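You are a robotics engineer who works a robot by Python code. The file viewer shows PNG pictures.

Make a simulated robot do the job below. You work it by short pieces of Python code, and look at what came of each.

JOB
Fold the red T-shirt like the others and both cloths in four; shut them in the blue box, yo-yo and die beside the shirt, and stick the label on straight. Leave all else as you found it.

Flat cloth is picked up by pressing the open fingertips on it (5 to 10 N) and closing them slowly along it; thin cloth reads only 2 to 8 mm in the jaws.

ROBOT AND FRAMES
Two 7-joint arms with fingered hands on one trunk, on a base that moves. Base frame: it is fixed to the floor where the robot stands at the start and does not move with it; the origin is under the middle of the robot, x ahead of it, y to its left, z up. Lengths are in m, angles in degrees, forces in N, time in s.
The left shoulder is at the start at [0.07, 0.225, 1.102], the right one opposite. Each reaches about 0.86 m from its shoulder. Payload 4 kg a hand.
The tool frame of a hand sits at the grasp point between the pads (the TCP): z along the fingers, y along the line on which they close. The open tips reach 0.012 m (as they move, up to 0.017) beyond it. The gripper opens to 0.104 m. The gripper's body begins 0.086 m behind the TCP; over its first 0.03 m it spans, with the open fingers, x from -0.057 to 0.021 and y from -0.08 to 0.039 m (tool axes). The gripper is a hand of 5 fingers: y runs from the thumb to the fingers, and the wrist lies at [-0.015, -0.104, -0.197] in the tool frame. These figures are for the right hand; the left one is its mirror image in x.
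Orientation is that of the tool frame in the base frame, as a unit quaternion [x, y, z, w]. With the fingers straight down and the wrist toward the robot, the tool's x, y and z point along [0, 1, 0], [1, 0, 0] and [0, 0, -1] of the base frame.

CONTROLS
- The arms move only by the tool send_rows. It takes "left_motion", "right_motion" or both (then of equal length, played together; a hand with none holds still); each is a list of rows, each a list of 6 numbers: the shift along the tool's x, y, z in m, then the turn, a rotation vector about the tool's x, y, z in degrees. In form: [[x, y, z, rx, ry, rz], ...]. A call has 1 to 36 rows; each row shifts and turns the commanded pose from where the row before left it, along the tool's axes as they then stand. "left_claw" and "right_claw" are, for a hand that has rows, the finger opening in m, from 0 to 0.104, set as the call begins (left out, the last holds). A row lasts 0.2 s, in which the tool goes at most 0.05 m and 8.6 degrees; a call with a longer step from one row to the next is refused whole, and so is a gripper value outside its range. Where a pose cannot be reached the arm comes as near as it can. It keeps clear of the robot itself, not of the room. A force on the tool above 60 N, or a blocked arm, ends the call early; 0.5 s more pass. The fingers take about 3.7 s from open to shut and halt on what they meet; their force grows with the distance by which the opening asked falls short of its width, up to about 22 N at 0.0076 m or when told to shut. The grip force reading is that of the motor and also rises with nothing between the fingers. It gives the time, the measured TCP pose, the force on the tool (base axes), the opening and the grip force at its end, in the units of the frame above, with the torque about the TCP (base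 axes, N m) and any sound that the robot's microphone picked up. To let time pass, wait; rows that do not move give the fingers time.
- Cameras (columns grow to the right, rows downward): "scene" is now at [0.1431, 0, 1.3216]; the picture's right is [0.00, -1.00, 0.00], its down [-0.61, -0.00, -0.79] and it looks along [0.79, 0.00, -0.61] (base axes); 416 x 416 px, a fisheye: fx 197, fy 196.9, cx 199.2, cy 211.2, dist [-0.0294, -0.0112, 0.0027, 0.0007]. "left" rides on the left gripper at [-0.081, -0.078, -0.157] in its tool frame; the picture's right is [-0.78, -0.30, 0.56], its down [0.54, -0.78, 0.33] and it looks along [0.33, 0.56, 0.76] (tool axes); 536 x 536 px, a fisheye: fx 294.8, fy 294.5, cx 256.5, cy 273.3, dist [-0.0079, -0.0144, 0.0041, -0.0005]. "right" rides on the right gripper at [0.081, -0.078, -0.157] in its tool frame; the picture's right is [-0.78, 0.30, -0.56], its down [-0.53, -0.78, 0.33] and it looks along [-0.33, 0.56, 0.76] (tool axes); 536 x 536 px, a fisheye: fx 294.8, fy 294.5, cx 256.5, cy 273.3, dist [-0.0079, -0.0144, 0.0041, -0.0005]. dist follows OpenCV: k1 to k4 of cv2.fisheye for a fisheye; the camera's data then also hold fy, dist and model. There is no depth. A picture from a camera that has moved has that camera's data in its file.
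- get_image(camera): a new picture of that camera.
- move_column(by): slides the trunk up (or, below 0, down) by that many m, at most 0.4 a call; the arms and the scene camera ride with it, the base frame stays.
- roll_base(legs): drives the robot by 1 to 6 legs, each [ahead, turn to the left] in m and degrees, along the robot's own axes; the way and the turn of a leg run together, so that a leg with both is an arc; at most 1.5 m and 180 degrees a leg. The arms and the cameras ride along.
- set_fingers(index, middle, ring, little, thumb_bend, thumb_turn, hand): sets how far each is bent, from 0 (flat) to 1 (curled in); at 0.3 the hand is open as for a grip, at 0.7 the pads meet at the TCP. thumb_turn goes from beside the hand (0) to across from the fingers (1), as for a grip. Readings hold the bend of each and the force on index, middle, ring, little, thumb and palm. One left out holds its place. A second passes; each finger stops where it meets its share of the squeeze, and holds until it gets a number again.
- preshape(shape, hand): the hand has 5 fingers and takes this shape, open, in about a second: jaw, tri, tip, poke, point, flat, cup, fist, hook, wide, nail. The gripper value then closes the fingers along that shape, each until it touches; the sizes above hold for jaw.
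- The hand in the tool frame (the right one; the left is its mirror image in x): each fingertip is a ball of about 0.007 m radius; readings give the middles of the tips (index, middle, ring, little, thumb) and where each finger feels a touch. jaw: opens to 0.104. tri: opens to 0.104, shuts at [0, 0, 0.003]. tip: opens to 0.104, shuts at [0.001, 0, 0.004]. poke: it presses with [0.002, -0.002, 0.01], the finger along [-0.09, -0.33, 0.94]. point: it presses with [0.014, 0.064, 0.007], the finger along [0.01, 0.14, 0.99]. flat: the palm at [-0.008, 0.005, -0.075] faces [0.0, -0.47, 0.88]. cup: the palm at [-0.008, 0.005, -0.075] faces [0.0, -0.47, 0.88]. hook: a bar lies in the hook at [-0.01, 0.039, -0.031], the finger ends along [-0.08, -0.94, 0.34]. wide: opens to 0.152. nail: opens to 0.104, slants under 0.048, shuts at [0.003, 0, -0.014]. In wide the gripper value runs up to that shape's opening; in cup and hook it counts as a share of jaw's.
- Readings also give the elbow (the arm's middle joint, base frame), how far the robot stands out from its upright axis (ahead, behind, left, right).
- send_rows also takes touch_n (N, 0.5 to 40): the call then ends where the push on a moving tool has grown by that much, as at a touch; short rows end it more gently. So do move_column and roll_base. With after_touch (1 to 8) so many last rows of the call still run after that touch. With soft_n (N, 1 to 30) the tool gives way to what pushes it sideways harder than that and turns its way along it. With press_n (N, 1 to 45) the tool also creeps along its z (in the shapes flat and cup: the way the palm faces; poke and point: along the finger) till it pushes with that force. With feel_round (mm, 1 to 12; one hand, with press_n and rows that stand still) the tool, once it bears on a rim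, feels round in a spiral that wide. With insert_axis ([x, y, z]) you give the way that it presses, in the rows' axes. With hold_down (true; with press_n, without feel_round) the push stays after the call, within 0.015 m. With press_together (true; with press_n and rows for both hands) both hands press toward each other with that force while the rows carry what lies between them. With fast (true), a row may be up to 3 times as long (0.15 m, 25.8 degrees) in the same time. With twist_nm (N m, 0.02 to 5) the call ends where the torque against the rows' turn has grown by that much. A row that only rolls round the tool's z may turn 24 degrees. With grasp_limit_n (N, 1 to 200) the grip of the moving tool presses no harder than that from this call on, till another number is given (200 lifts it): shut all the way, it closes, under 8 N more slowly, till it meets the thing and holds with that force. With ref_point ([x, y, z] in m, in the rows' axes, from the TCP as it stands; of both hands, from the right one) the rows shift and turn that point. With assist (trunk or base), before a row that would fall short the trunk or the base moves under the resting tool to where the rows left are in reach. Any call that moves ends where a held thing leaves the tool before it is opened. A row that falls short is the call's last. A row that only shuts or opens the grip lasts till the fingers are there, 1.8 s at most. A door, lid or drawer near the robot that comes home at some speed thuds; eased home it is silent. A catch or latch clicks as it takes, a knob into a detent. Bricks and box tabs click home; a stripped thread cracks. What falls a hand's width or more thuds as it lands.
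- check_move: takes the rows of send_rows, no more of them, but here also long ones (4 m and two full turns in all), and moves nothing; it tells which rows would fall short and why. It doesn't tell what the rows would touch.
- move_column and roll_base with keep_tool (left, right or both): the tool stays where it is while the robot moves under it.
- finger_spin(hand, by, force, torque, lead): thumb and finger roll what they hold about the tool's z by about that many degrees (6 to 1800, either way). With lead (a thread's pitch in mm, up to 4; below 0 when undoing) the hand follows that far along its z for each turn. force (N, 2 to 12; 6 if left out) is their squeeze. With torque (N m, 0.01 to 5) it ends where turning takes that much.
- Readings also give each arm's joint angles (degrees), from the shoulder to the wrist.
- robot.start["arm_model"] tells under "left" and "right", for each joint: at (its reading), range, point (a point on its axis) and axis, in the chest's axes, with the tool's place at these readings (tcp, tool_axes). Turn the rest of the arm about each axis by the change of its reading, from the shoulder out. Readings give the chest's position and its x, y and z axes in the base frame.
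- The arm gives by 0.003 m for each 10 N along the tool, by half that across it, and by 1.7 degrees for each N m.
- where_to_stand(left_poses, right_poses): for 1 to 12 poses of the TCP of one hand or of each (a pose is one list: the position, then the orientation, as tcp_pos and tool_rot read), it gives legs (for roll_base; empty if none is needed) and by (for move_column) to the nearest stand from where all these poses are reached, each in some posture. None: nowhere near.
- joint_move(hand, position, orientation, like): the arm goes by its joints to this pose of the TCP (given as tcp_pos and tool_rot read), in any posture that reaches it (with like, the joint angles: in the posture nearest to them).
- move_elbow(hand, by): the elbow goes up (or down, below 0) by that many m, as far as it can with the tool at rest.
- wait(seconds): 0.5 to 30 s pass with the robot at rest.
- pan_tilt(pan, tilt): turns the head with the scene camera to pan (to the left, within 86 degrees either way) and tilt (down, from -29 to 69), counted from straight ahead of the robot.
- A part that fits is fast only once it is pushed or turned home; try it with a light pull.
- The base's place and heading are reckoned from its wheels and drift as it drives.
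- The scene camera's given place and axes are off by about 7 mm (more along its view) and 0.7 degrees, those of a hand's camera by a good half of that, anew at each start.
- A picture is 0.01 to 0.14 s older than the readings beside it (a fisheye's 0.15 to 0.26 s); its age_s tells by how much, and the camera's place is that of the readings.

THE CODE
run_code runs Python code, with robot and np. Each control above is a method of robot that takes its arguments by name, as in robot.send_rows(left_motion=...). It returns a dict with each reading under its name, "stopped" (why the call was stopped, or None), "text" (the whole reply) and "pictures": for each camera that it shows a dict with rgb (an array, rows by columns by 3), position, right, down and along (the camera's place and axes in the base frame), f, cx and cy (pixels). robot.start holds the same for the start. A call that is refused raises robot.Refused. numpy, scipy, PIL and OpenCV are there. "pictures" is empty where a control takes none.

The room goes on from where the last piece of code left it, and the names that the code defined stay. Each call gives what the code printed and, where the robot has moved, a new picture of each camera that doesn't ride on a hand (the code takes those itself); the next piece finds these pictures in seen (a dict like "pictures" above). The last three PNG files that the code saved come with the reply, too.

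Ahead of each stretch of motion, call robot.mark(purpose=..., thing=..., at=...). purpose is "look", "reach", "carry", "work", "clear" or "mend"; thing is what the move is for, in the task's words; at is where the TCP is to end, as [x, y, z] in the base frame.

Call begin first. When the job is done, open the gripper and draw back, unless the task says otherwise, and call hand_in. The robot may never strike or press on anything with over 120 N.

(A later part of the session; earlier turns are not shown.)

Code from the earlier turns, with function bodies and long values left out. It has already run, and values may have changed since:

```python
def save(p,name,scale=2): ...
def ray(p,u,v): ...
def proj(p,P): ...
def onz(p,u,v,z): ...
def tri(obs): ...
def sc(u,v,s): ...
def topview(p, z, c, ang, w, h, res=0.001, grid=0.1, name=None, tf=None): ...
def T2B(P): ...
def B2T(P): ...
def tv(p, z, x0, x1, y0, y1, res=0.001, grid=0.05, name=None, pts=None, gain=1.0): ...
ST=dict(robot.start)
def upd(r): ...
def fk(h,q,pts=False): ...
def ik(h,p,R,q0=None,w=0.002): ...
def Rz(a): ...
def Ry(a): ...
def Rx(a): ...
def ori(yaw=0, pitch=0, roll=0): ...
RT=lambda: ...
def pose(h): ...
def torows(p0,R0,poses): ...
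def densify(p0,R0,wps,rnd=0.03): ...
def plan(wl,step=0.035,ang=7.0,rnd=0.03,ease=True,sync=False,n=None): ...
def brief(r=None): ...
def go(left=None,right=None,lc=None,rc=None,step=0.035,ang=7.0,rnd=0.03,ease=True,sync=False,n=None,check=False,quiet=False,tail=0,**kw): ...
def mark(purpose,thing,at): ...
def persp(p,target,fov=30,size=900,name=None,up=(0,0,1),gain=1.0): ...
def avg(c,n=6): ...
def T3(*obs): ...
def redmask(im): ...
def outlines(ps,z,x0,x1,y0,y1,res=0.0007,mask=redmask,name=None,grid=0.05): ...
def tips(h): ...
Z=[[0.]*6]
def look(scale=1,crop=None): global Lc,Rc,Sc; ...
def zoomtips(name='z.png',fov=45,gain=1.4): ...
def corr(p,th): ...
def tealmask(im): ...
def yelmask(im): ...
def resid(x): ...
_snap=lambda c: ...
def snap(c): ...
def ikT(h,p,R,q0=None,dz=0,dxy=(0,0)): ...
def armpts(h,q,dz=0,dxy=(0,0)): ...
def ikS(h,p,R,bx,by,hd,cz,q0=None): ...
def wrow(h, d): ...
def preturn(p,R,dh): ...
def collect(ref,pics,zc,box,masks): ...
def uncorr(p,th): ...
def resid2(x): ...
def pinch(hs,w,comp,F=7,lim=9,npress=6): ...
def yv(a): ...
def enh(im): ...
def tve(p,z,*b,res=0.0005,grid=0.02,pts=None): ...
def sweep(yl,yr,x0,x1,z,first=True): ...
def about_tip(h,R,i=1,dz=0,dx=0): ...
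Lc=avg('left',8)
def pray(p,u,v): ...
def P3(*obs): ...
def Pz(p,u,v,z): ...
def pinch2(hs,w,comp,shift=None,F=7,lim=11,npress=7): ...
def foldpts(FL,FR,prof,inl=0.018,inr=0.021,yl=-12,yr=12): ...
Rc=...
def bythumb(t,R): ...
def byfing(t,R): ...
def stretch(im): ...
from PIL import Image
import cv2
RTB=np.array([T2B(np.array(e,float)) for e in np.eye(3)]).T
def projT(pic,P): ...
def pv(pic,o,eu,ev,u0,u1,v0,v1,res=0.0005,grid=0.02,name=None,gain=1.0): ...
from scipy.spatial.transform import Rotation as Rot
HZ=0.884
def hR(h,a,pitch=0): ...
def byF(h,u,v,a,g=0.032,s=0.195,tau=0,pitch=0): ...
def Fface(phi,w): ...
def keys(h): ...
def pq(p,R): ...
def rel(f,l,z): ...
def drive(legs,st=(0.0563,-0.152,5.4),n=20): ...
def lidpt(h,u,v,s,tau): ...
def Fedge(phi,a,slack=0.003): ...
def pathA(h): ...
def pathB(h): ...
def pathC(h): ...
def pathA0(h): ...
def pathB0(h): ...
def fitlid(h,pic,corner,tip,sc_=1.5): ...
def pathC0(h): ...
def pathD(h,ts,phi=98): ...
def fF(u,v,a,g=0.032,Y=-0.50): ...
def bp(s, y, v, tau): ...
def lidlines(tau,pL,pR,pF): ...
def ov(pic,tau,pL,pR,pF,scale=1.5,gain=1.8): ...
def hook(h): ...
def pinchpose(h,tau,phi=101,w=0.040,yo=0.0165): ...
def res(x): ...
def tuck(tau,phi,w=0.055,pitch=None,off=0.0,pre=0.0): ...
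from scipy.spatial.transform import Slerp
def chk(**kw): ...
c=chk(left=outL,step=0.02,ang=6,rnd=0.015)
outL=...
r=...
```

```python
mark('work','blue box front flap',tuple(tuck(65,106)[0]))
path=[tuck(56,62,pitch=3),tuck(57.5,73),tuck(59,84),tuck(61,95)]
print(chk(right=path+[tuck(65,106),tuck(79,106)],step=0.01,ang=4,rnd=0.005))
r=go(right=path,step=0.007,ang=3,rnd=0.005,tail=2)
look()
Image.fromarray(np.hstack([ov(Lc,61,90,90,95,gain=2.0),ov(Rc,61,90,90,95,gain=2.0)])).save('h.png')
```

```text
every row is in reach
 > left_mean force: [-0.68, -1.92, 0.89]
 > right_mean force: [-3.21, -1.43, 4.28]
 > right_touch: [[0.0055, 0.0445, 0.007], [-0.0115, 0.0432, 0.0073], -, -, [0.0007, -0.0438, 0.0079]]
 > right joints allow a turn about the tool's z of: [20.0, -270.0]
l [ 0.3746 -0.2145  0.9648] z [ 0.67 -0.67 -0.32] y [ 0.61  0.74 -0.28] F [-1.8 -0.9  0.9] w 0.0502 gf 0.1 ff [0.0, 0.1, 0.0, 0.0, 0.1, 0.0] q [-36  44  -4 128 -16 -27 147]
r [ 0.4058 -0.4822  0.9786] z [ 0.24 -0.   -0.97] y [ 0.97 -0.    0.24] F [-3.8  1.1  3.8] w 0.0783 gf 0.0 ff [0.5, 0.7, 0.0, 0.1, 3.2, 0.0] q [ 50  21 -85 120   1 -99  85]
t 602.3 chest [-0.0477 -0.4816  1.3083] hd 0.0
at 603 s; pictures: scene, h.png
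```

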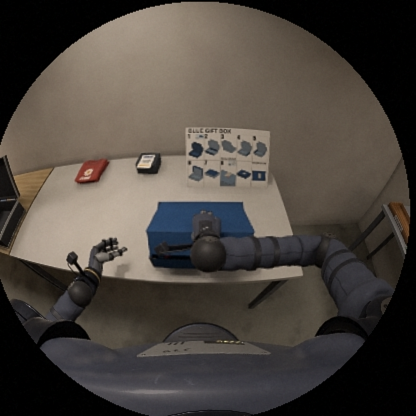

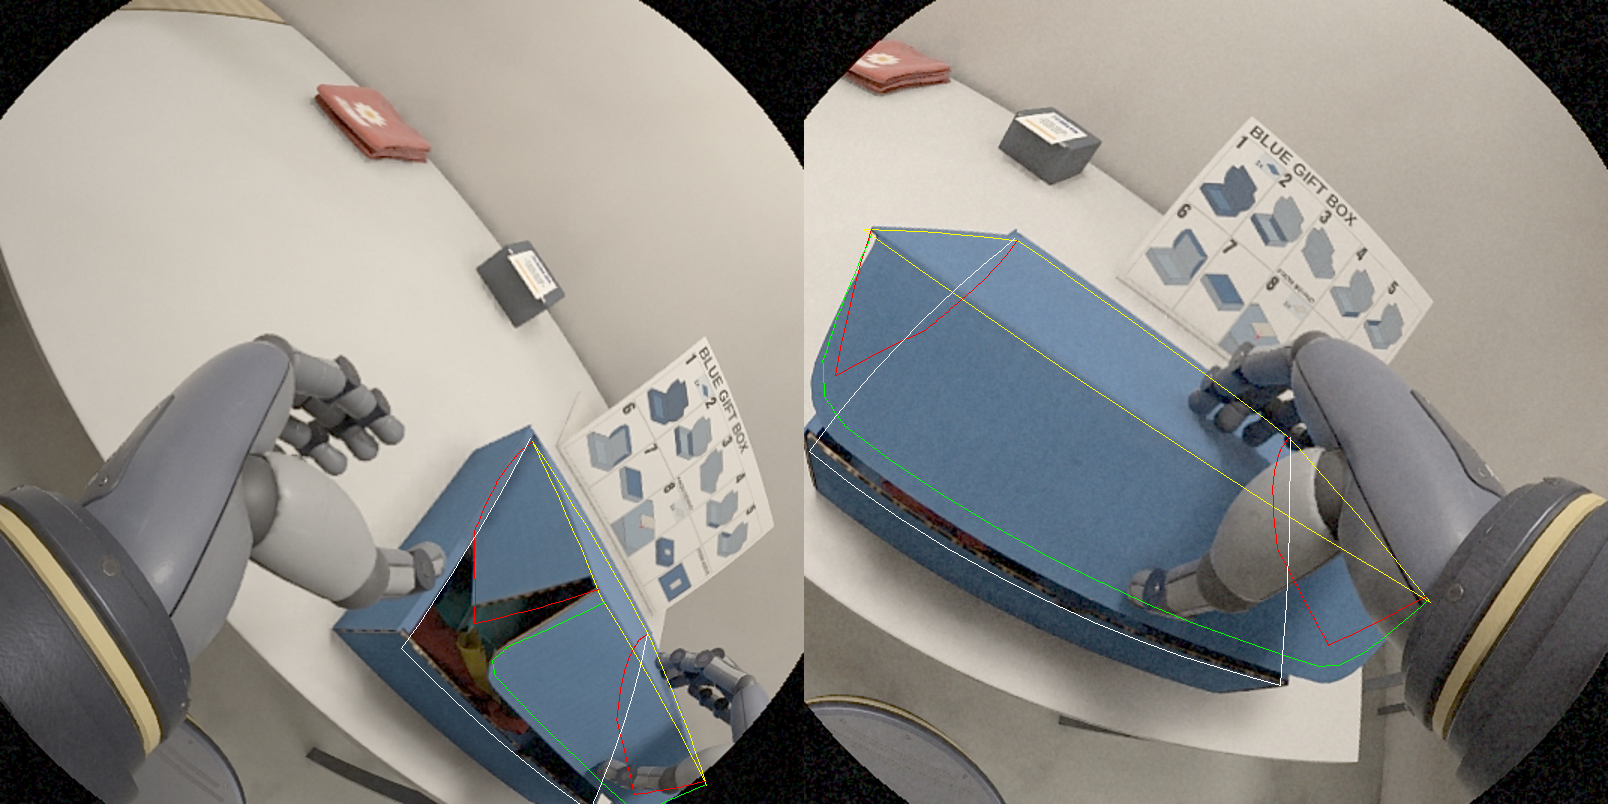

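```python
La=avg('left',5); Ra=avg('right',5)
def big(pic,box,sc_=4,gain=2.0):
    im=255*np.clip(np.asarray(pic['rgb'],float)/255,0,1)**(1/gain)
    I=Image.fromarray(im.astype(np.uint8)).crop(box); return I.resize((I.width*sc_,I.height*sc_),Image.BICUBIC)
big(La,(200,270,536,536)).save('a.png')
big(Ra,(0,130,440,480),3).save('b.png')
```

```text
at 603 s; pictures: a.png, b.png
```

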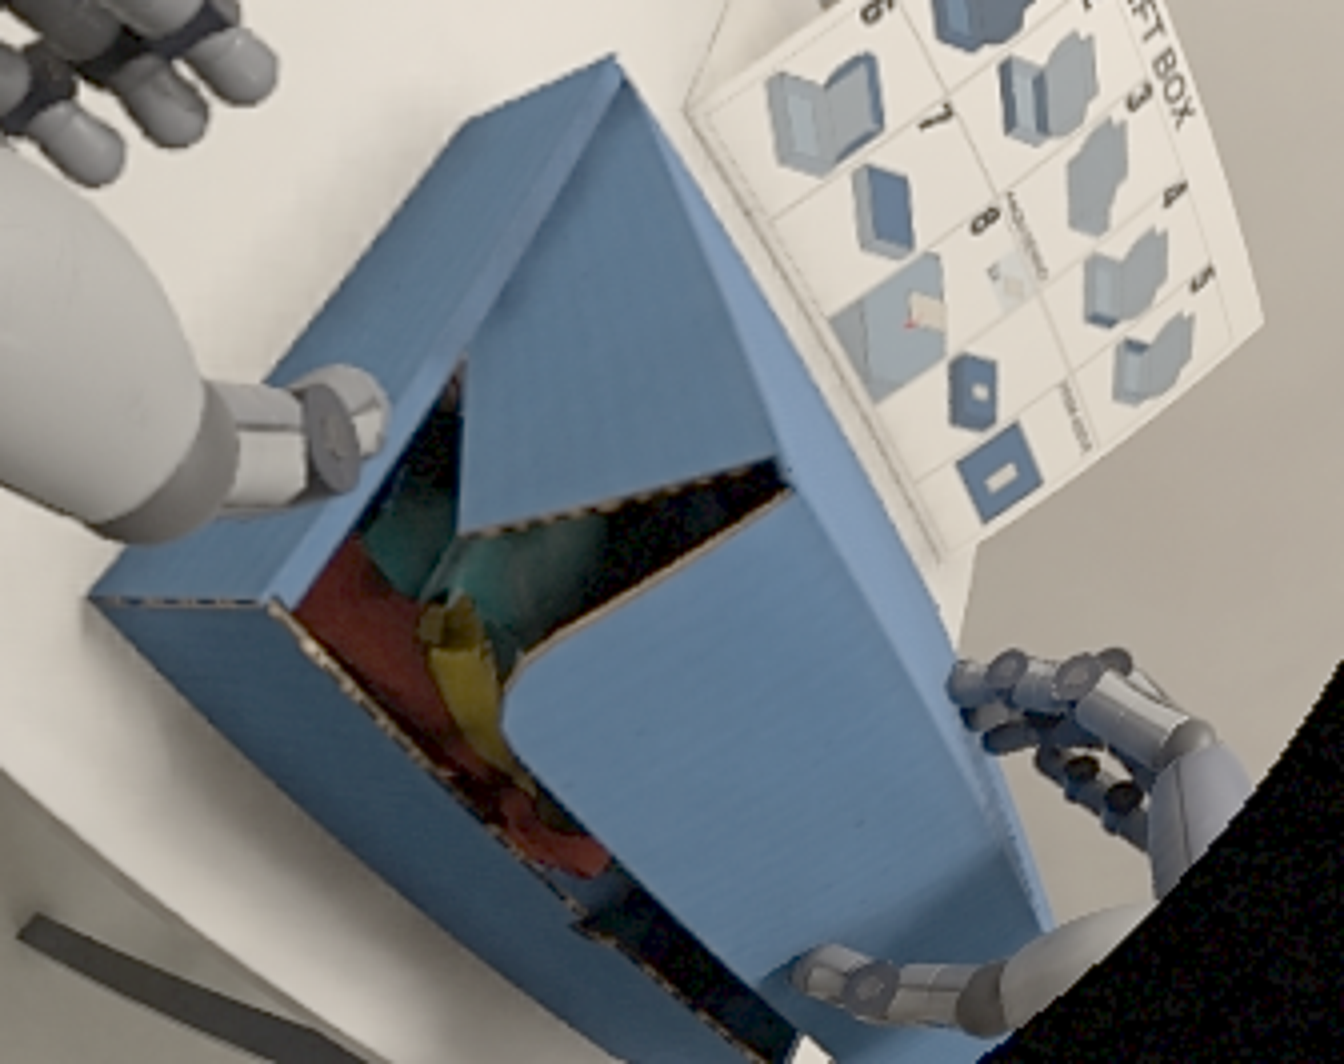

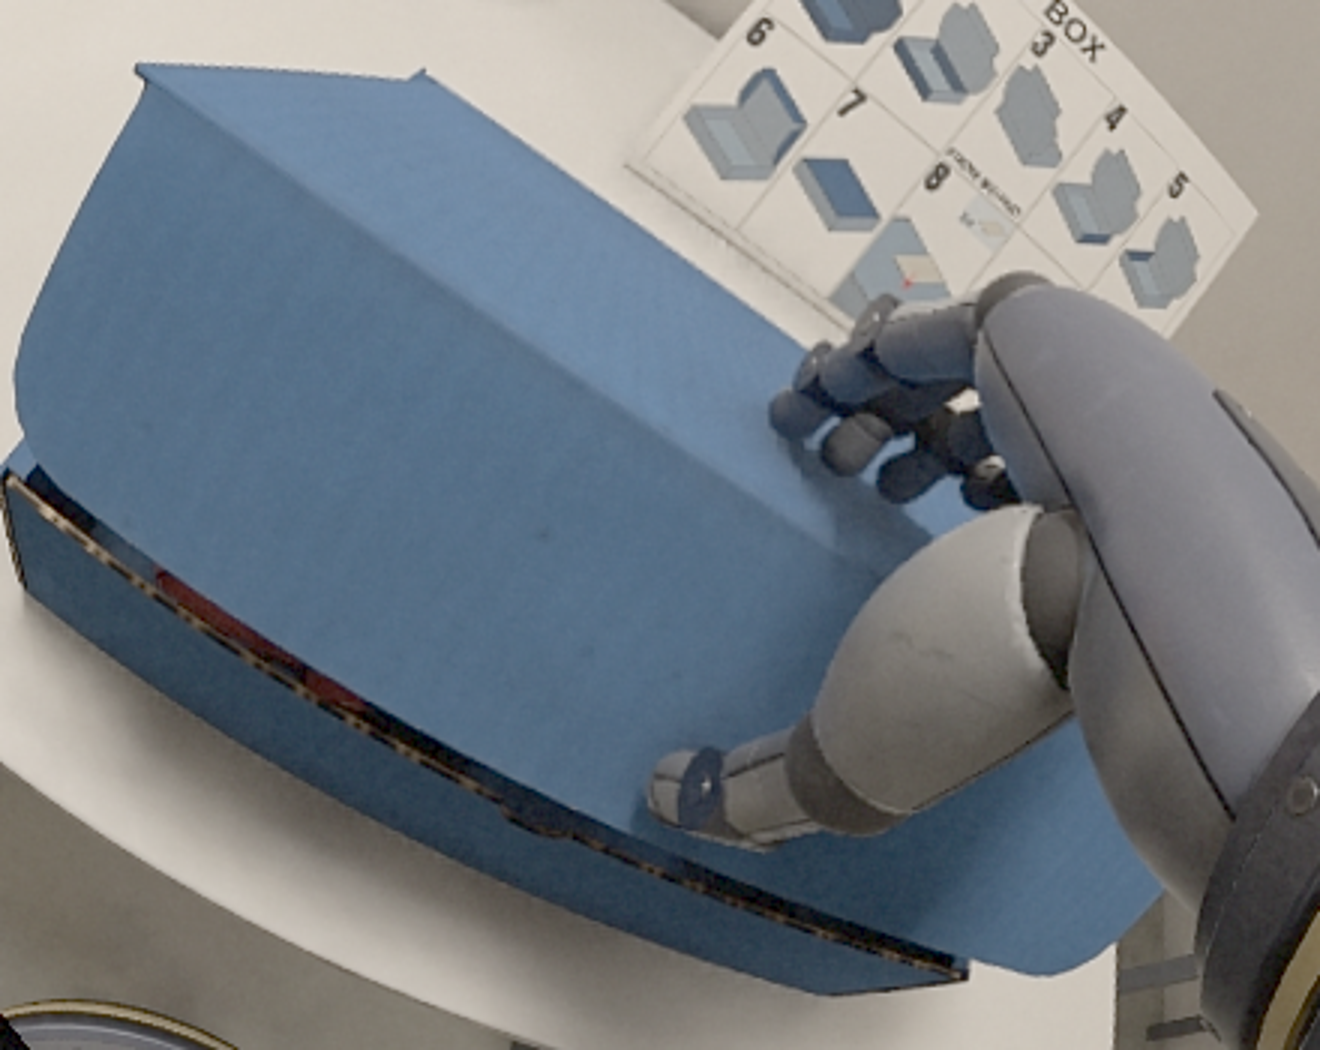

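```python
def ray(pic,u,v):
    K=np.array([[pic['f'],0,pic['cx']],[0,pic['fy'],pic['cy']],[0,0,1]]); 
    x=cv2.fisheye.undistortPoints(np.array([[[u,v]]],float),K,np.array(pic['dist'],float))[0,0]
    d=x[0]*np.array(pic['right'])+x[1]*np.array(pic['down'])+np.array(pic['along'])
    return RTB.T@np.array(pic['position']),RTB.T@d/np.linalg.norm(d)
def hit(pic,u,v,z):
    o,d=ray(pic,u,v); return o+d*(z-o[2])/d[2]
def Lp(u,v): return (200+(u+0.5)/4-0.5,270+(v+0.5)/4-0.5)
def Rp(u,v): return ((u+0.5)/3-0.5,130+(v+0.5)/3-0.5)
print('L FLtop',hit(La,*Lp(272,600),0.884),'FLbot',hit(La,*Lp(90,597),0.801),'BLtop',hit(La,*Lp(612,55),0.884),'BLbot',hit(La,*Lp(467,118),0.801))
print('R FLtop',hit(Ra,*Rp(8,475),0.884),'FRtop',hit(Ra,*Rp(967,975),0.884),'FRbot',hit(Ra,*Rp(825,995),0.801),'FLbot',hit(Ra,*Rp(27,593),0.801),'notch',hit(Ra,*Rp(503,805),0.884),hit(Ra,*Rp(580,838),0.884))
def tri2(a,b):
    A=np.zeros((3,3));B=np.zeros(3)
    for o,d in (a,b): M=np.eye(3)-np.outer(d,d); A+=M; B+=M@o
    return np.linalg.solve(A,B)
print('FLtop',tri2(ray(La,*Lp(272,600)),ray(Ra,*Rp(8,475))),'lidcorner',tri2(ray(La,*Lp(783,462)),ray(Ra,*Rp(138,66))),'FLbot',tri2(ray(La,*Lp(90,597)),ray(Ra,*Rp(27,593))))
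print(tips('right'))
```

```text
L FLtop [ 0.3747 -0.3043  0.884 ] FLbot [ 0.3738 -0.3032  0.801 ] BLtop [ 0.6371 -0.3066  0.884 ] BLbot [ 0.6443 -0.308   0.801 ]
R FLtop [ 0.3731 -0.3052  0.884 ] FRtop [ 0.3648 -0.6605  0.884 ] FRbot [ 0.3639 -0.6615  0.801 ] FLbot [ 0.3712 -0.305   0.801 ] notch [ 0.3674 -0.4699  0.884 ] [ 0.3678 -0.4947  0.884 ]
FLtop [ 0.3742 -0.3046  0.8833] lidcorner [ 0.4062 -0.3131  1.0045] FLbot [ 0.3731 -0.3041  0.799 ]
[[ 0.4531 -0.476   0.9864]
 [ 0.4534 -0.4935  0.9864]
 [ 0.4521 -0.5091  0.9897]
 [ 0.4497 -0.5248  1.0046]
 [ 0.3597 -0.4815  0.9641]]
at 603 s; pictures: none, as the robot has not moved
```

```python
BOX={'o':np.array([0.629,-0.489,HZ]),'yaw':-1.4}
path=[tuck(64,88,w=0.053,pre=0.002),tuck(65.5,97,w=0.053,pre=0.003),tuck(67,107,w=0.053,pre=0.003)]
print([p for p,_ in path])
r=go(right=path,step=0.005,ang=3,rnd=0.003,tail=2)
look()
Image.fromarray(np.hstack([ov(Lc,68,90,90,107,gain=2.0),ov(Rc,68,90,90,107,gain=2.0)])).save('h.png')
```

```text
[array([ 0.4059, -0.4824,  0.9698]), array([ 0.4109, -0.4826,  0.9595]), array([ 0.4179, -0.4828,  0.9503])]
 > left_mean force: [-1.0, -1.93, -0.1]
 > right_mean force: [-3.85, -2.5, 3.57]
 > right_touch: [[0.0055, 0.0427, 0.0078], [-0.011, 0.0439, 0.0099], -, -, [0.001, -0.0473, 0.0065]]
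 > right joints allow a turn about the tool's z of: [50.0, -90.0]
l [ 0.3745 -0.2146  0.9648] z [ 0.67 -0.67 -0.32] y [ 0.61  0.74 -0.28] F [-2.  -0.8 -0.1] w 0.0502 gf 0.1 ff [0.0, 0.1, 0.1, 0.0, 0.1, 0.1] q [-36  44  -4 128 -16 -27 147]
r [ 0.4183 -0.4834  0.9509] z [ 0.28  0.   -0.96] y [ 0.96 -0.    0.28] F [-4.5  0.4  3.4] w 0.0818 gf 4.8 ff [1.1, 0.7, 0.1, 0.0, 3.6, 0.0] q [ 48  21 -87 116  -4 -94  87]
t 605.3 chest [-0.0478 -0.4817  1.3083] hd 0.0
at 606 s; pictures: scene, h.png
```

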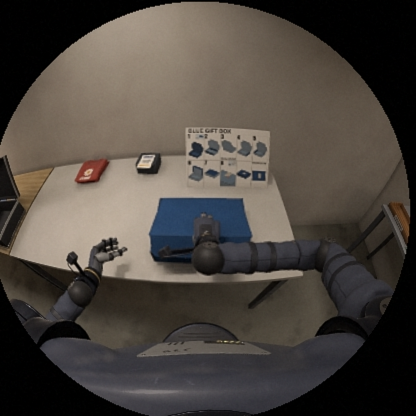

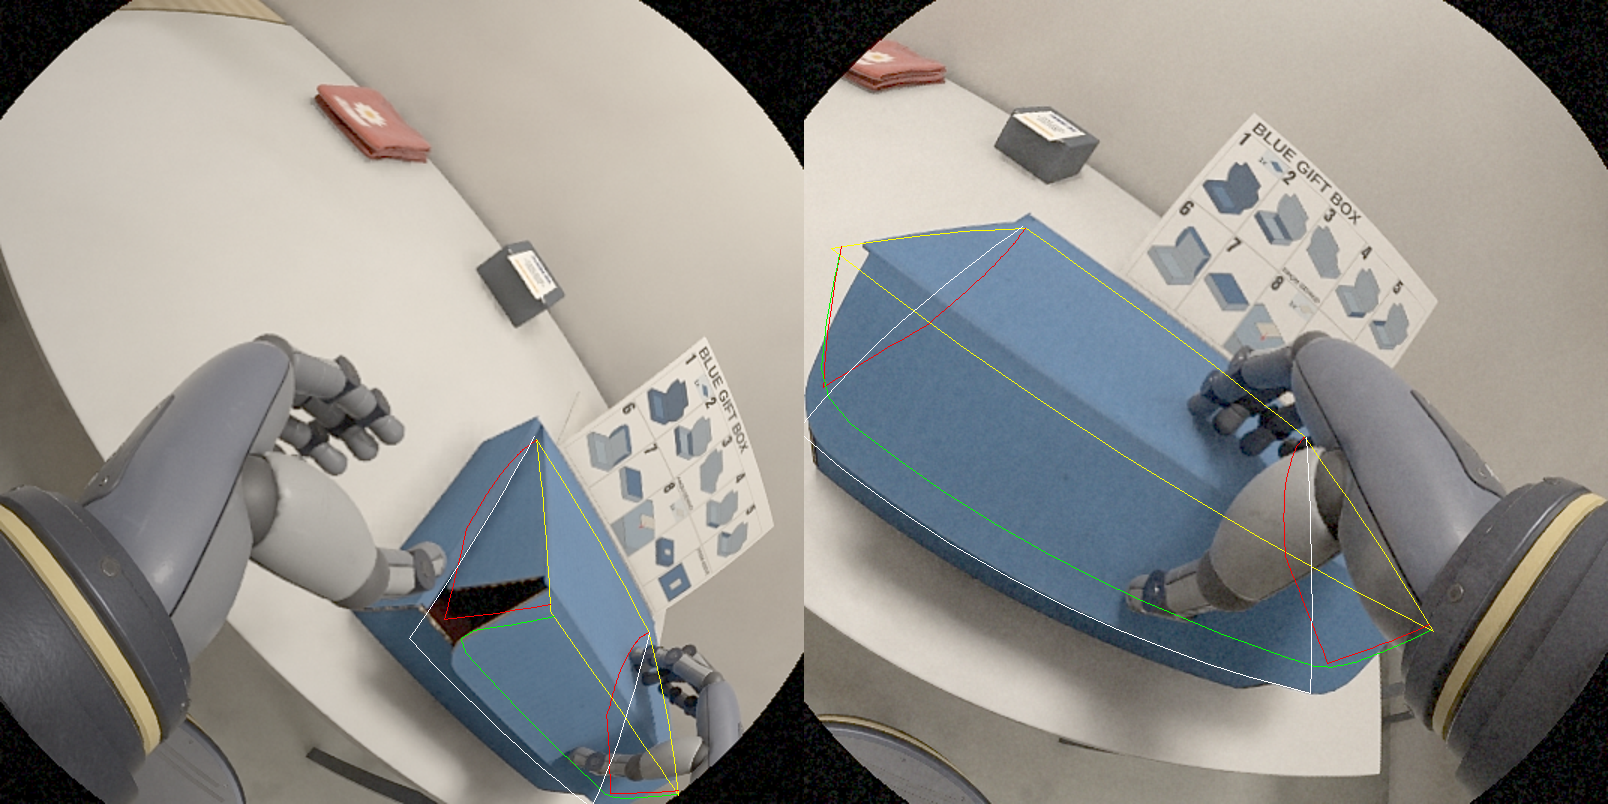

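```python
La=avg('left',5); Ra=avg('right',5); Sa=avg('scene',5)
big(La,(200,270,536,536)).save('a.png')
big(Ra,(0,130,440,480),3).save('b.png')
print(tips('right'))
```

```text
[[ 0.4639 -0.477   0.9587]
 [ 0.4638 -0.4945  0.9596]
 [ 0.4574 -0.5103  0.9628]
 [ 0.4546 -0.5265  0.9738]
 [ 0.3716 -0.4825  0.9348]]
at 606 s; pictures: a.png, b.png
```

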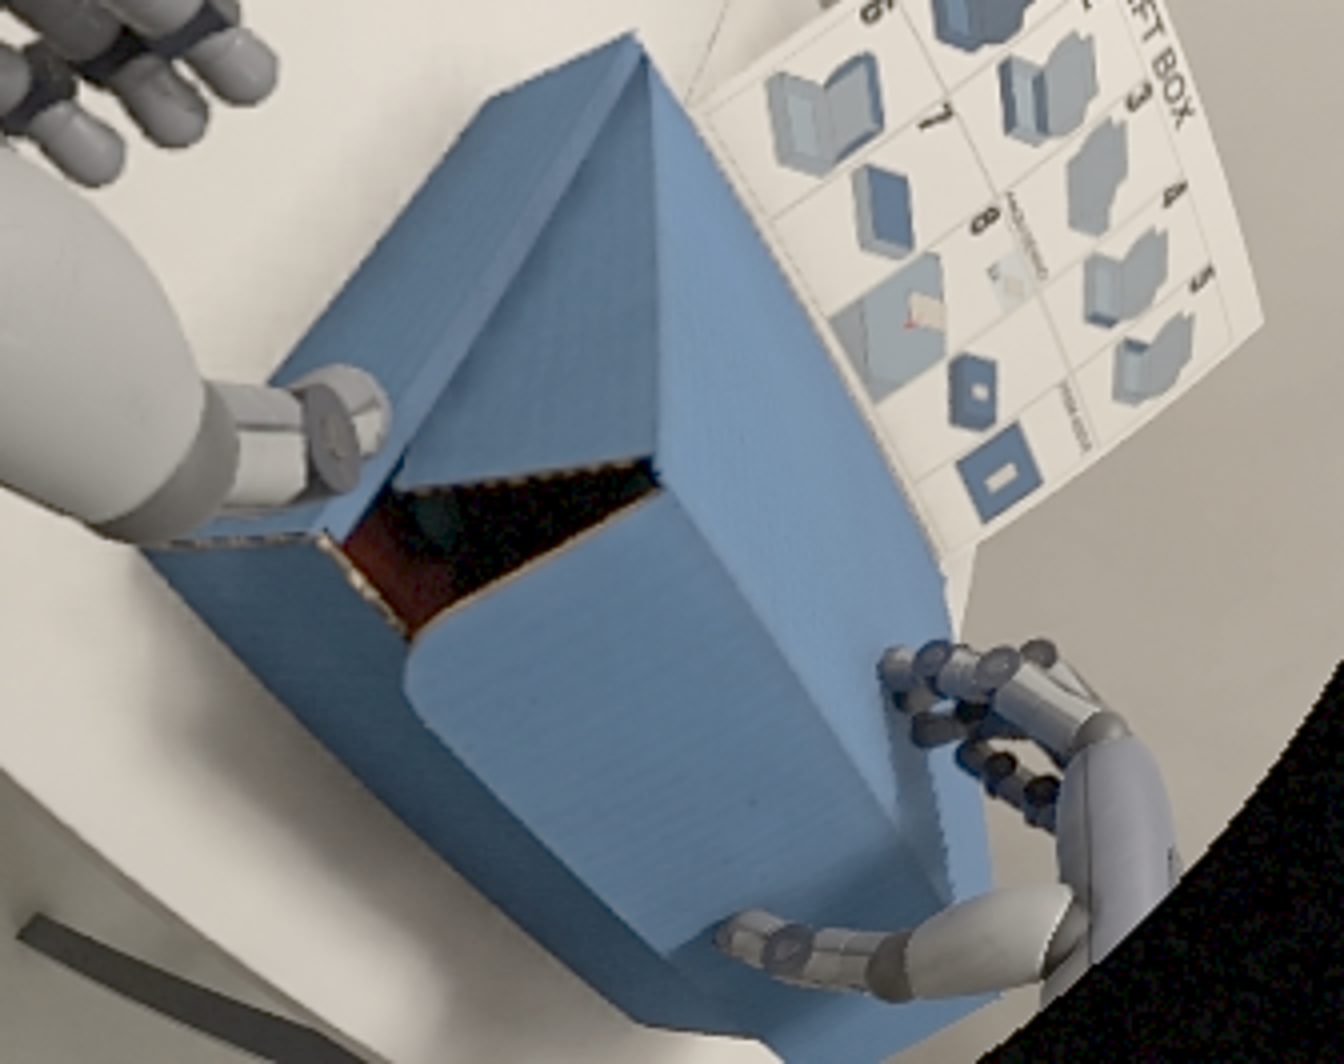

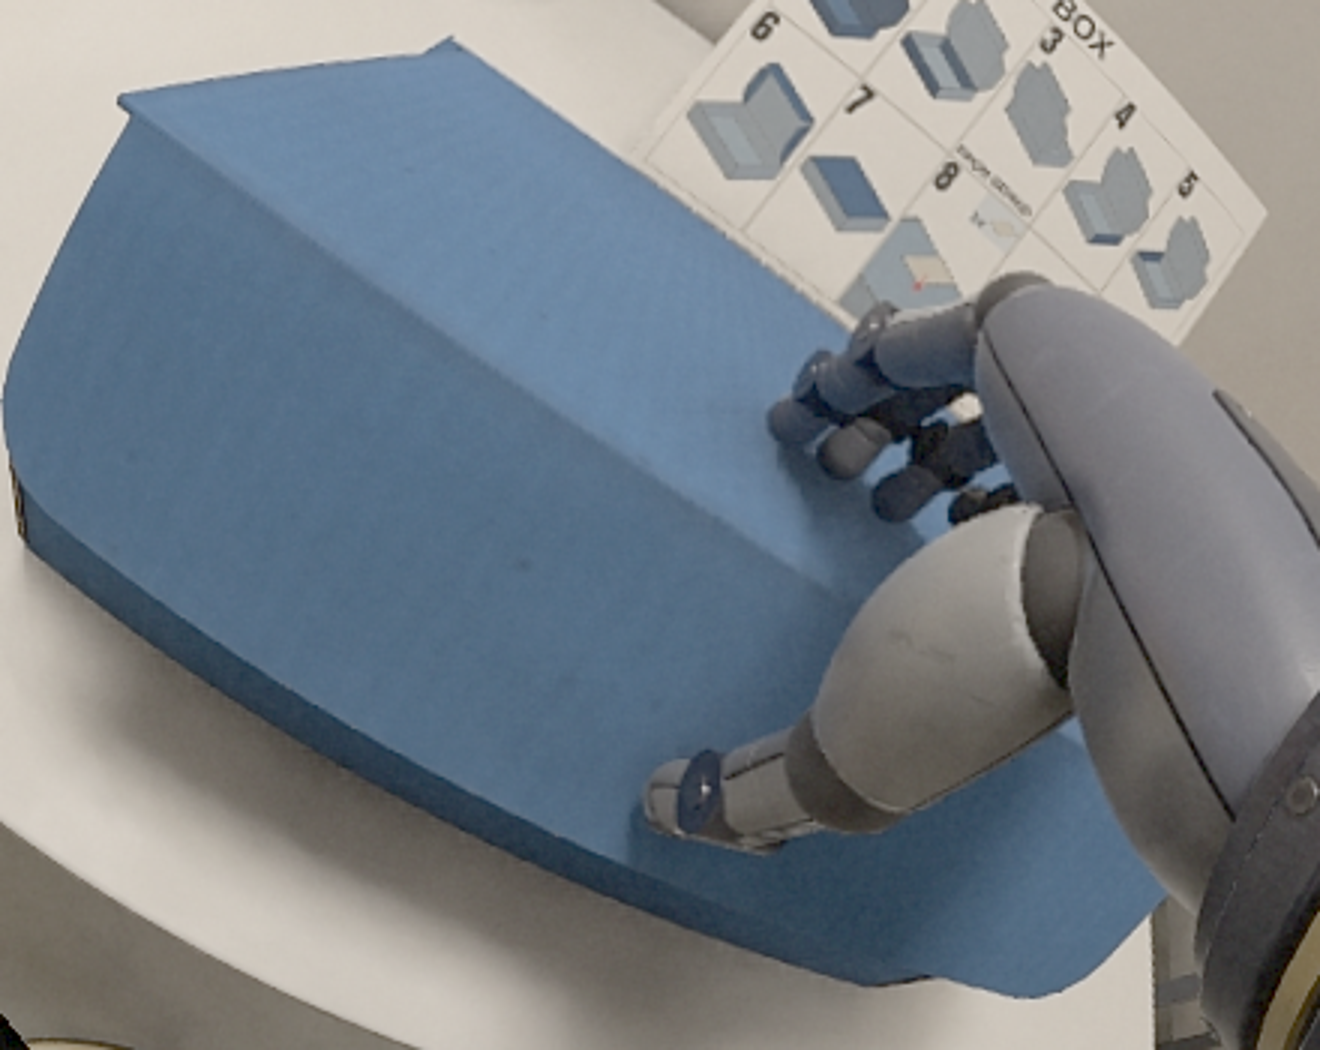

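```python
print('L FLtop',hit(La,*Lp(323,535),0.884),'BLtop',hit(La,*Lp(633,32),0.884),'BLbot',hit(La,*Lp(487,100),0.801),'FRbot',hit(La,*Lp(640,1022),0.801))
print('R FRbot',hit(Ra,*Rp(872,986),0.801),'FLbot',hit(Ra,*Rp(27,543),0.801),'BLtop',hit(Ra,*Rp(452,37),0.884))
print('lidcorner',tri2(ray(La,*Lp(657,458)),ray(Ra,*Rp(119,98))),'BLtop',tri2(ray(La,*Lp(633,32)),ray(Ra,*Rp(452,37))),'dot',tri2(ray(La,*Lp(752,802)),ray(Ra,*Rp(524,563))))
```

```text
L FLtop [ 0.3979 -0.3059  0.884 ] BLtop [ 0.6613 -0.3105  0.884 ] BLbot [ 0.6634 -0.3112  0.801 ] FRbot [ 0.3865 -0.6603  0.801 ]
R FRbot [ 0.3845 -0.6627  0.801 ] FLbot [ 0.3959 -0.3048  0.801 ] BLtop [ 0.6598 -0.312   0.884 ]
lidcorner [ 0.4151 -0.3136  0.9706] BLtop [ 0.6633 -0.3112  0.8825] dot [ 0.3931 -0.4303  0.9499]
at 606 s; pictures: none, as the robot has not moved
```

```python
BOX={'o':np.array([0.6525,-0.492,HZ]),'yaw':-1.85}
mark('mend','blue box',(0.64,-0.44,0.87))
r=robot.preshape(shape='hook',hand='left'); upd(r)
print(ST['left_fingertips'],ST['left_bend'],ST['left_grip_width'])
La=avg('left',3)
pl,Rl=pose('left')
I1=pv(La,pl+Rl[:,0]*(-0.008),Rl[:,1],Rl[:,2],-0.09,0.09,-0.13,0.03,0.00025,0.01,'a.png',2.0)
look()
```

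```text
[[-0.0088, 0.035, -0.0147], [0.0095, 0.0409, -0.0072], [0.0278, 0.0328, -0.0148], [0.0464, 0.0247, -0.0289], [-0.049, 0.0486, -0.0435]] [0.57, 0.48, 0.55, 0.64, 0.75, 0.16] 0.04
at 607 s; pictures: scene, a.png, h.png
```

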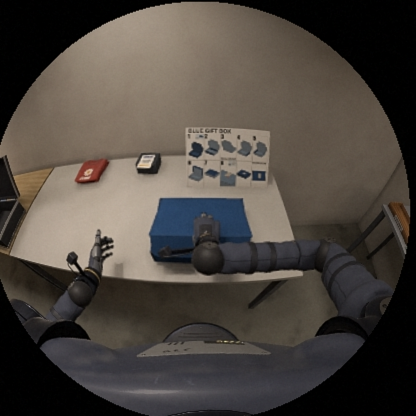

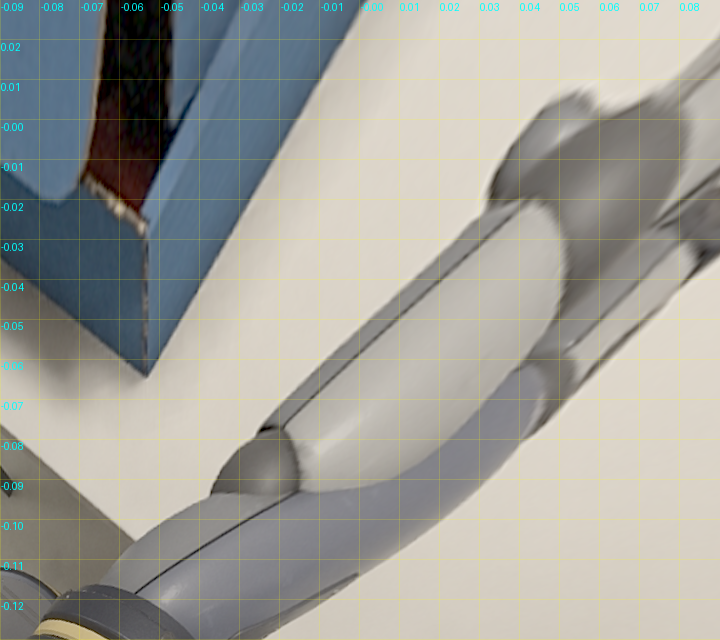

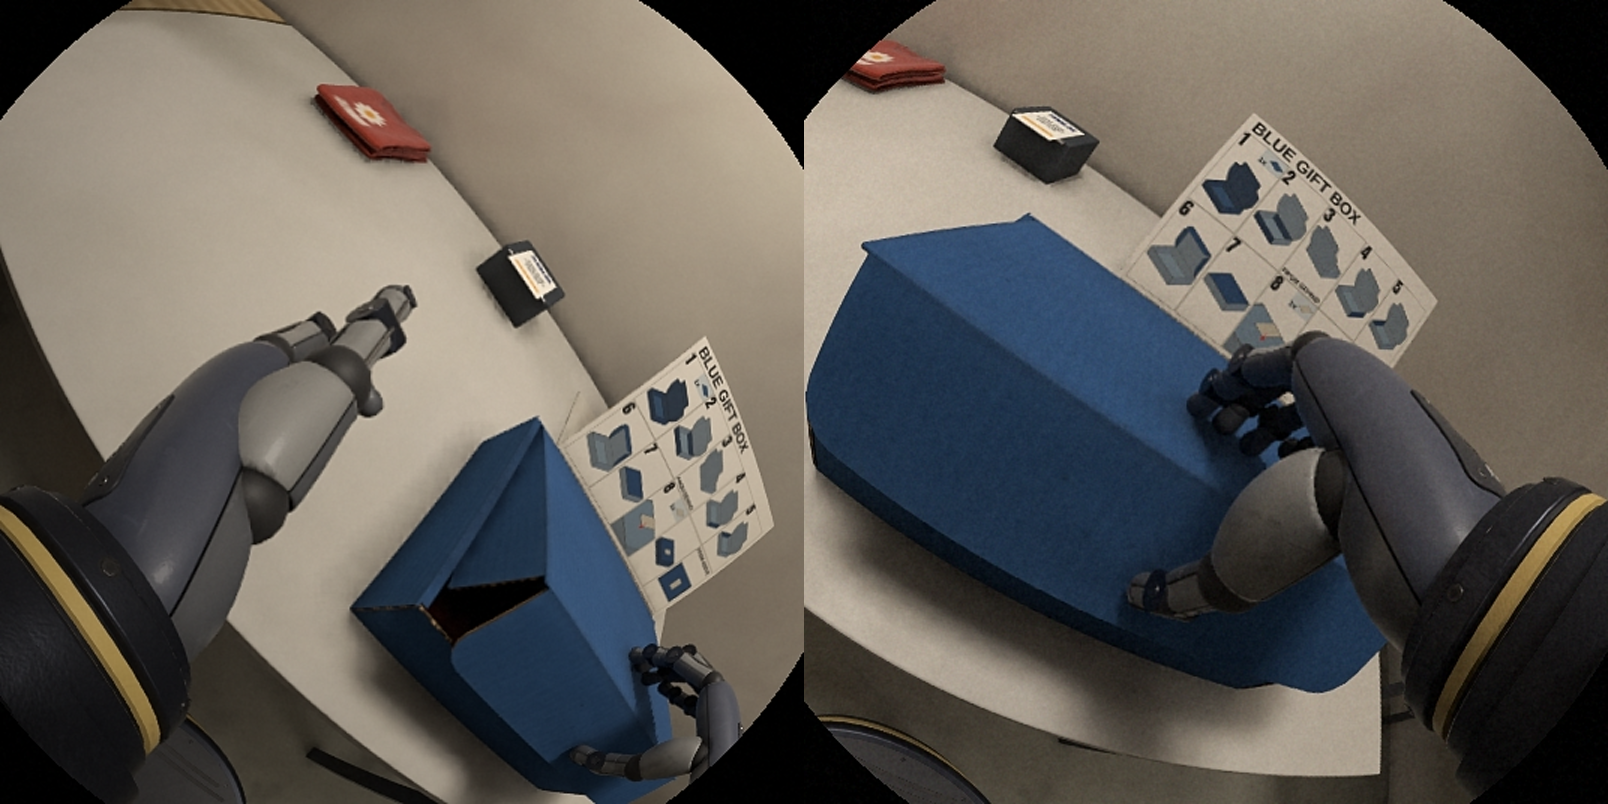

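```python
Rh=ori(-22,-1,0)@Rz(0)
def byidx(P,R): return (np.array(P)-R@np.array([-0.0088,0.035,-0.0147]),R)
def backx(y): return 0.6555+(y+0.492)*np.tan(np.radians(1.85))
pL0,RL0=pose('left')
s3=Slerp([0,1],Rot.from_matrix([RL0,Rh]))
fin=byidx((backx(-0.45)+0.009,-0.45,0.868),Rh)
pathL=[((0.53,-0.235,0.985),s3(0.55).as_matrix()),byidx((0.685,-0.42,0.935),Rh),byidx((0.68,-0.45,0.905),Rh),byidx((0.678,-0.45,0.868),Rh)]
print(chk(left=pathL+[fin],step=0.03,ang=7,rnd=0.02))
p,R=fin
for nm,q in (('idx',(-0.0088,0.035,-0.0147)),('mid',(0.0095,0.0409,-0.0072)),('ring',(0.0278,0.0328,-0.0148)),('lit',(0.0464,0.0247,-0.0289)),('th',(-0.049,0.0486,-0.0435)),('thd',(-0.045,0.02,-0.06)),('thenar',(-0.025,-0.02,-0.09)),('cam',(-0.081,-0.078,-0.157)),('wrist',(0.015,-0.104,-0.197))):
    w=p+R@np.array(q); print(nm,w,'above lid',round(w[2]-(0.8855+max(0,0.6555-w[0])*np.tan(np.radians(19.1))),3))
```

```text
every row is in reach
idx [ 0.6659 -0.45    0.868 ] above lid -0.017
mid [ 0.6781 -0.4352  0.8604] above lid -0.025
ring [ 0.6775 -0.4152  0.8681] above lid -0.017
lit [ 0.6772 -0.3951  0.8824] above lid -0.003
th [ 0.6639 -0.4926  0.8966] above lid 0.011
thd [ 0.6391 -0.4782  0.9136] above lid 0.022
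thenar [ 0.61   -0.4449  0.9442] above lid 0.043
cam [ 0.5364 -0.4755  1.0123] above lid 0.085
wrist [ 0.5489 -0.3771  1.0527] above lid 0.13
at 607 s; pictures: scene
```

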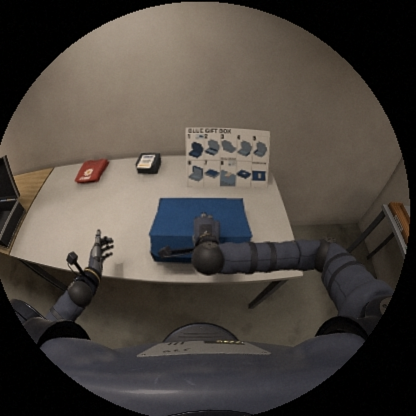

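```python
mark('mend','blue box',tuple(fin[0]))
r=go(left=pathL,step=0.03,ang=7,rnd=0.02)
r=go(left=[byidx((backx(-0.45)+0.0085,-0.45,0.868),Rh)],step=0.005,tail=1)
print(tips('left'))
look()
Image.fromarray(np.hstack([ov(Lc,70.9,90,90,76,gain=2.0),ov(Rc,70.9,90,90,76,gain=2.0)])).save('h.png')
```

```text
STOPPED stopped in row 21 (right hand): the held thing left the tool; the commanded pose is now the measured one
 > right_touch: [-, -, -, -, [-0.0003, -0.0467, 0.0066]]
 > left joints allow a turn about the tool's z of: [10.0, -60.0]
 > stopped in row 21 (right hand): the held thing left the tool; the commanded pose is now the measured one
l [ 0.6487 -0.4291  0.8577] z [-0.01  0.   -1.  ] y [ 0.93 -0.37 -0.01] F [ 0.6 -0.3  1.3] w 0.04 gf 0.0 ff [0.0, 0.1, 0.0, 0.0, 0.0, 0.1] q [ 62  10 -82  46  54 -38  23]
r [ 0.4191 -0.4833  0.9507] z [ 0.27  0.   -0.96] y [ 0.96 -0.    0.27] F [-3.3  0.8  3.5] w 0.0795 gf 0.1 ff [0.0, 0.1, 0.1, 0.0, 2.7, 0.1] q [ 48  21 -87 116  -4 -94  87]
t 611.7 chest [-0.0472 -0.4819  1.3094] hd 0.0
 > left_touch: [[-0.0105, 0.0281, -0.0156], -, -, -, -]
 > right_touch: [-, -, -, -, [-0.0002, -0.0443, 0.0083]]
 > left joints allow a turn about the tool's z of: [10.0, -70.0]
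l [ 0.636  -0.4284  0.8538] z [-0.01  0.01 -1.  ] y [ 0.93 -0.37 -0.01] F [ 1.8 -0.1  1.8] w 0.04 gf 0.0 ff [0.4, 0.1, 0.0, 0.0, 0.1, 0.1] q [ 61  13 -82  50  50 -39  28]
r [ 0.4183 -0.4831  0.9513] z [ 0.27  0.   -0.96] y [ 0.96 -0.    0.27] F [-3.4  0.2  3.5] w 0.0806 gf 0.0 ff [0.0, 0.1, 0.1, 0.1, 2.9, 0.1] q [ 48  21 -87 116  -4 -94  87]
t 613.4 chest [-0.0475 -0.4817  1.3094] hd 0.0
[[ 0.6655 -0.4477  0.8706]
 [ 0.6745 -0.4336  0.8634]
 [ 0.6757 -0.4141  0.8694]
 [ 0.6735 -0.3943  0.8832]
 [ 0.663  -0.4914  0.8952]]
at 613 s; pictures: scene, h.png
```

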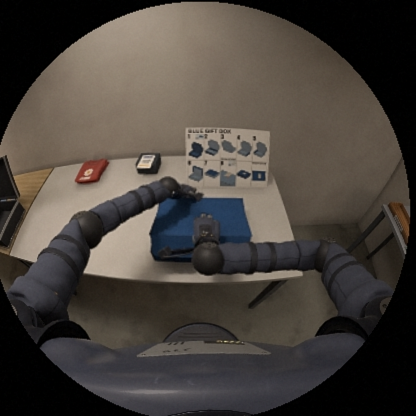

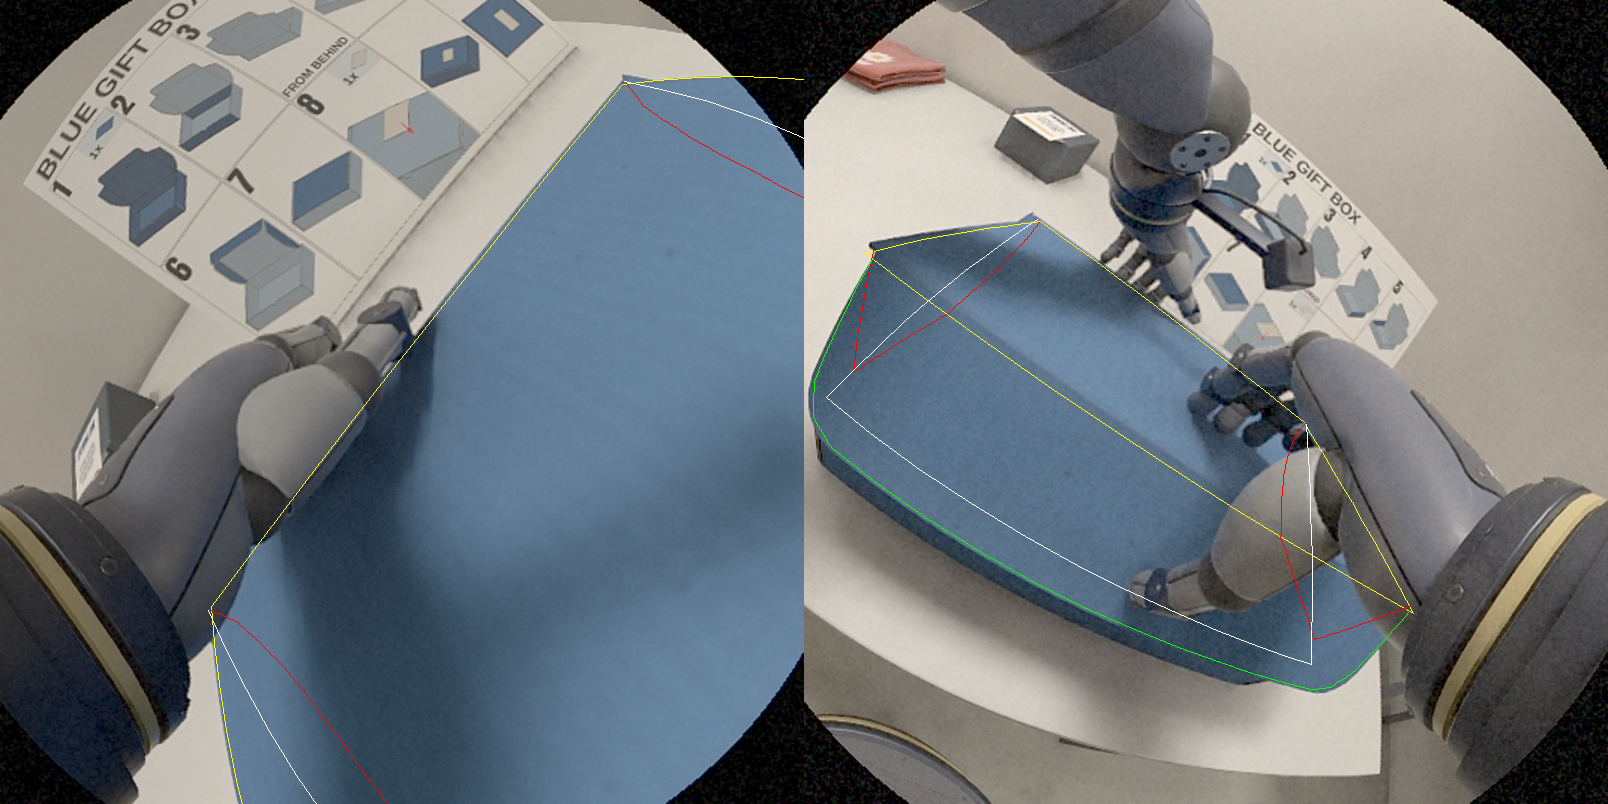

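```python
Lcard=avg('left',8)
mark('work','blue box front flap',tuple(tuck(70.5,106,w=0.048)[0]))
path=[tuck(70.8,86,w=0.048),tuck(70.6,96,w=0.048),tuck(70.5,108,w=0.048)]
print([p for p,_ in path]); print(chk(right=path+[tuck(78,108,w=0.048)],step=0.005,ang=3,rnd=0.003))
r=go(right=path,step=0.005,ang=3,rnd=0.003,tail=2)
print(tips('right'))
look()
Image.fromarray(np.hstack([ov(Lc,70.5,90,90,105,gain=2.0),ov(Rc,70.5,90,90,105,gain=2.0)])).save('h.png')
```

```text
[array([ 0.422 , -0.4831,  0.9463]), array([ 0.4294, -0.4834,  0.9439]), array([ 0.4393, -0.4837,  0.941 ])]
every row is in reach
 > left_mean force: [4.03, 3.7, 1.59]
 > left_touch: [[-0.0114, 0.0281, -0.0138], -, -, -, -]
 > right_mean force: [-5.2, -6.68, 2.58]
 > right_touch: [[0.0062, 0.0434, 0.0092], [-0.0109, 0.0428, 0.0082], -, -, [-0.0013, -0.0435, 0.0067]]
 > right joints allow a turn about the tool's z of: [60.0, -100.0]
l [ 0.6371 -0.4276  0.8542] z [-0.01  0.01 -1.  ] y [ 0.93 -0.37 -0.01] F [ 6.4 -0.1  1.3] w 0.04 gf 0.0 ff [4.5, 0.1, 0.0, 0.0, 0.0, 0.0] q [ 61  13 -82  50  50 -39  27]
r [ 0.4383 -0.4832  0.9407] z [ 0.3   0.   -0.95] y [0.95 0.   0.3 ] F [-8.7 -1.5  2.4] w 0.0818 gf 0.1 ff [0.5, 0.4, 0.1, 0.0, 6.1, 0.0] q [ 48  21 -87 112  -6 -90  87]
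t 615.7 chest [-0.0472 -0.4818  1.3094] hd 0.0
[[ 0.4845 -0.4766  0.9507]
 [ 0.4838 -0.4945  0.9504]
 [ 0.4829 -0.5106  0.955 ]
 [ 0.4789 -0.5259  0.9682]
 [ 0.3922 -0.4832  0.9233]]
at 616 s; pictures: scene, h.png
```

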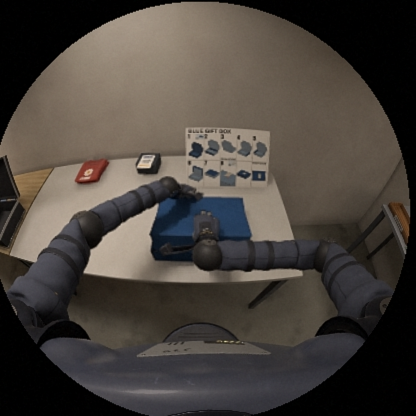

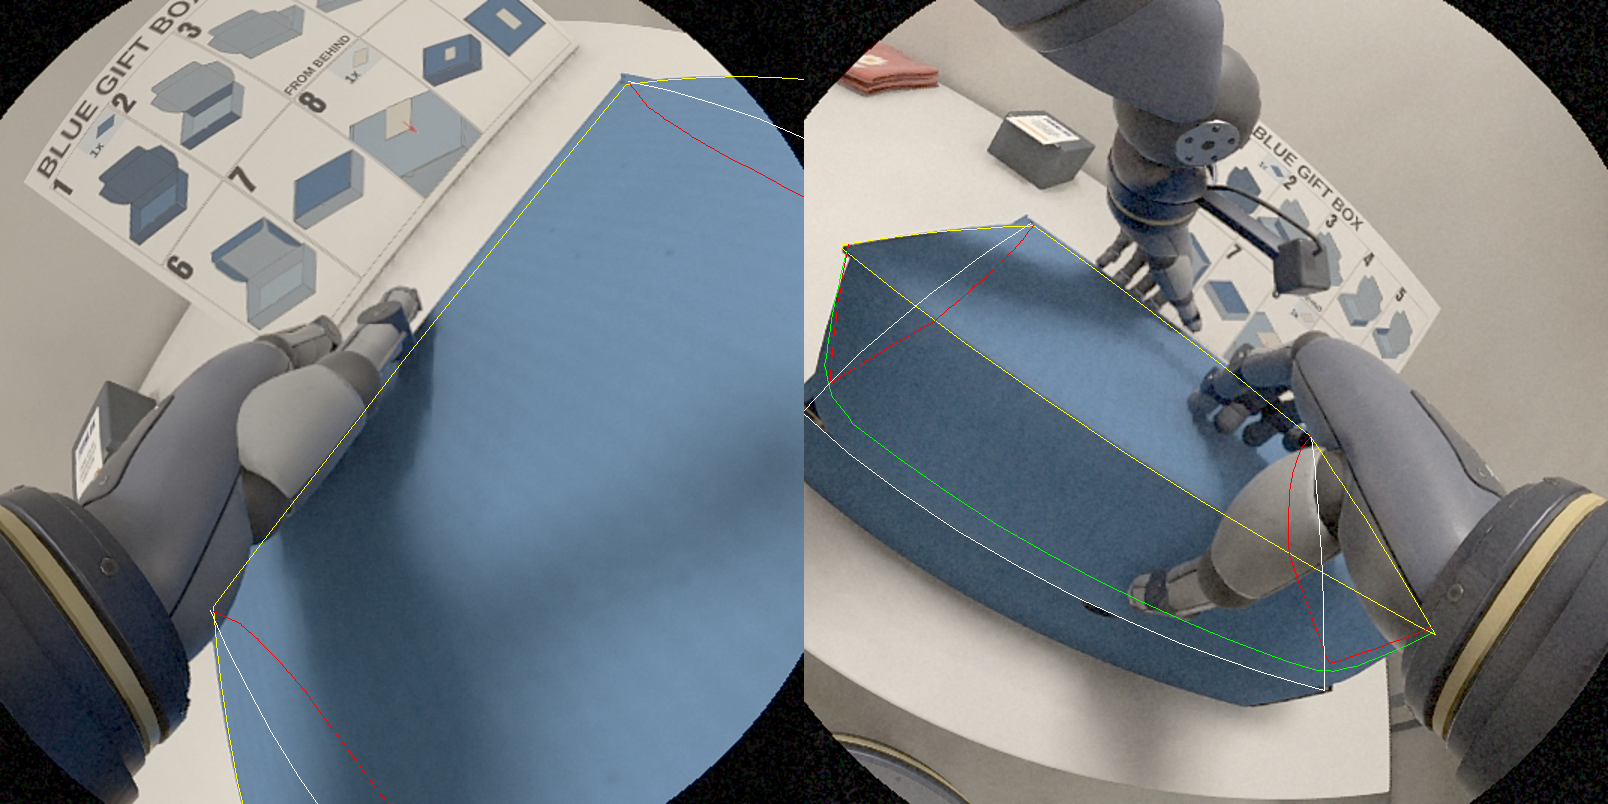

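```python
Ra=avg('right',8); Sa=avg('scene',6)
big(Ra,(0,130,440,480),3,2.6).save('b.png')
a=persp(Sa,(0.41,-0.40,0.90),30,900,'a.png',gain=2.2)
```

```text
at 616 s; pictures: b.png, a.png
```

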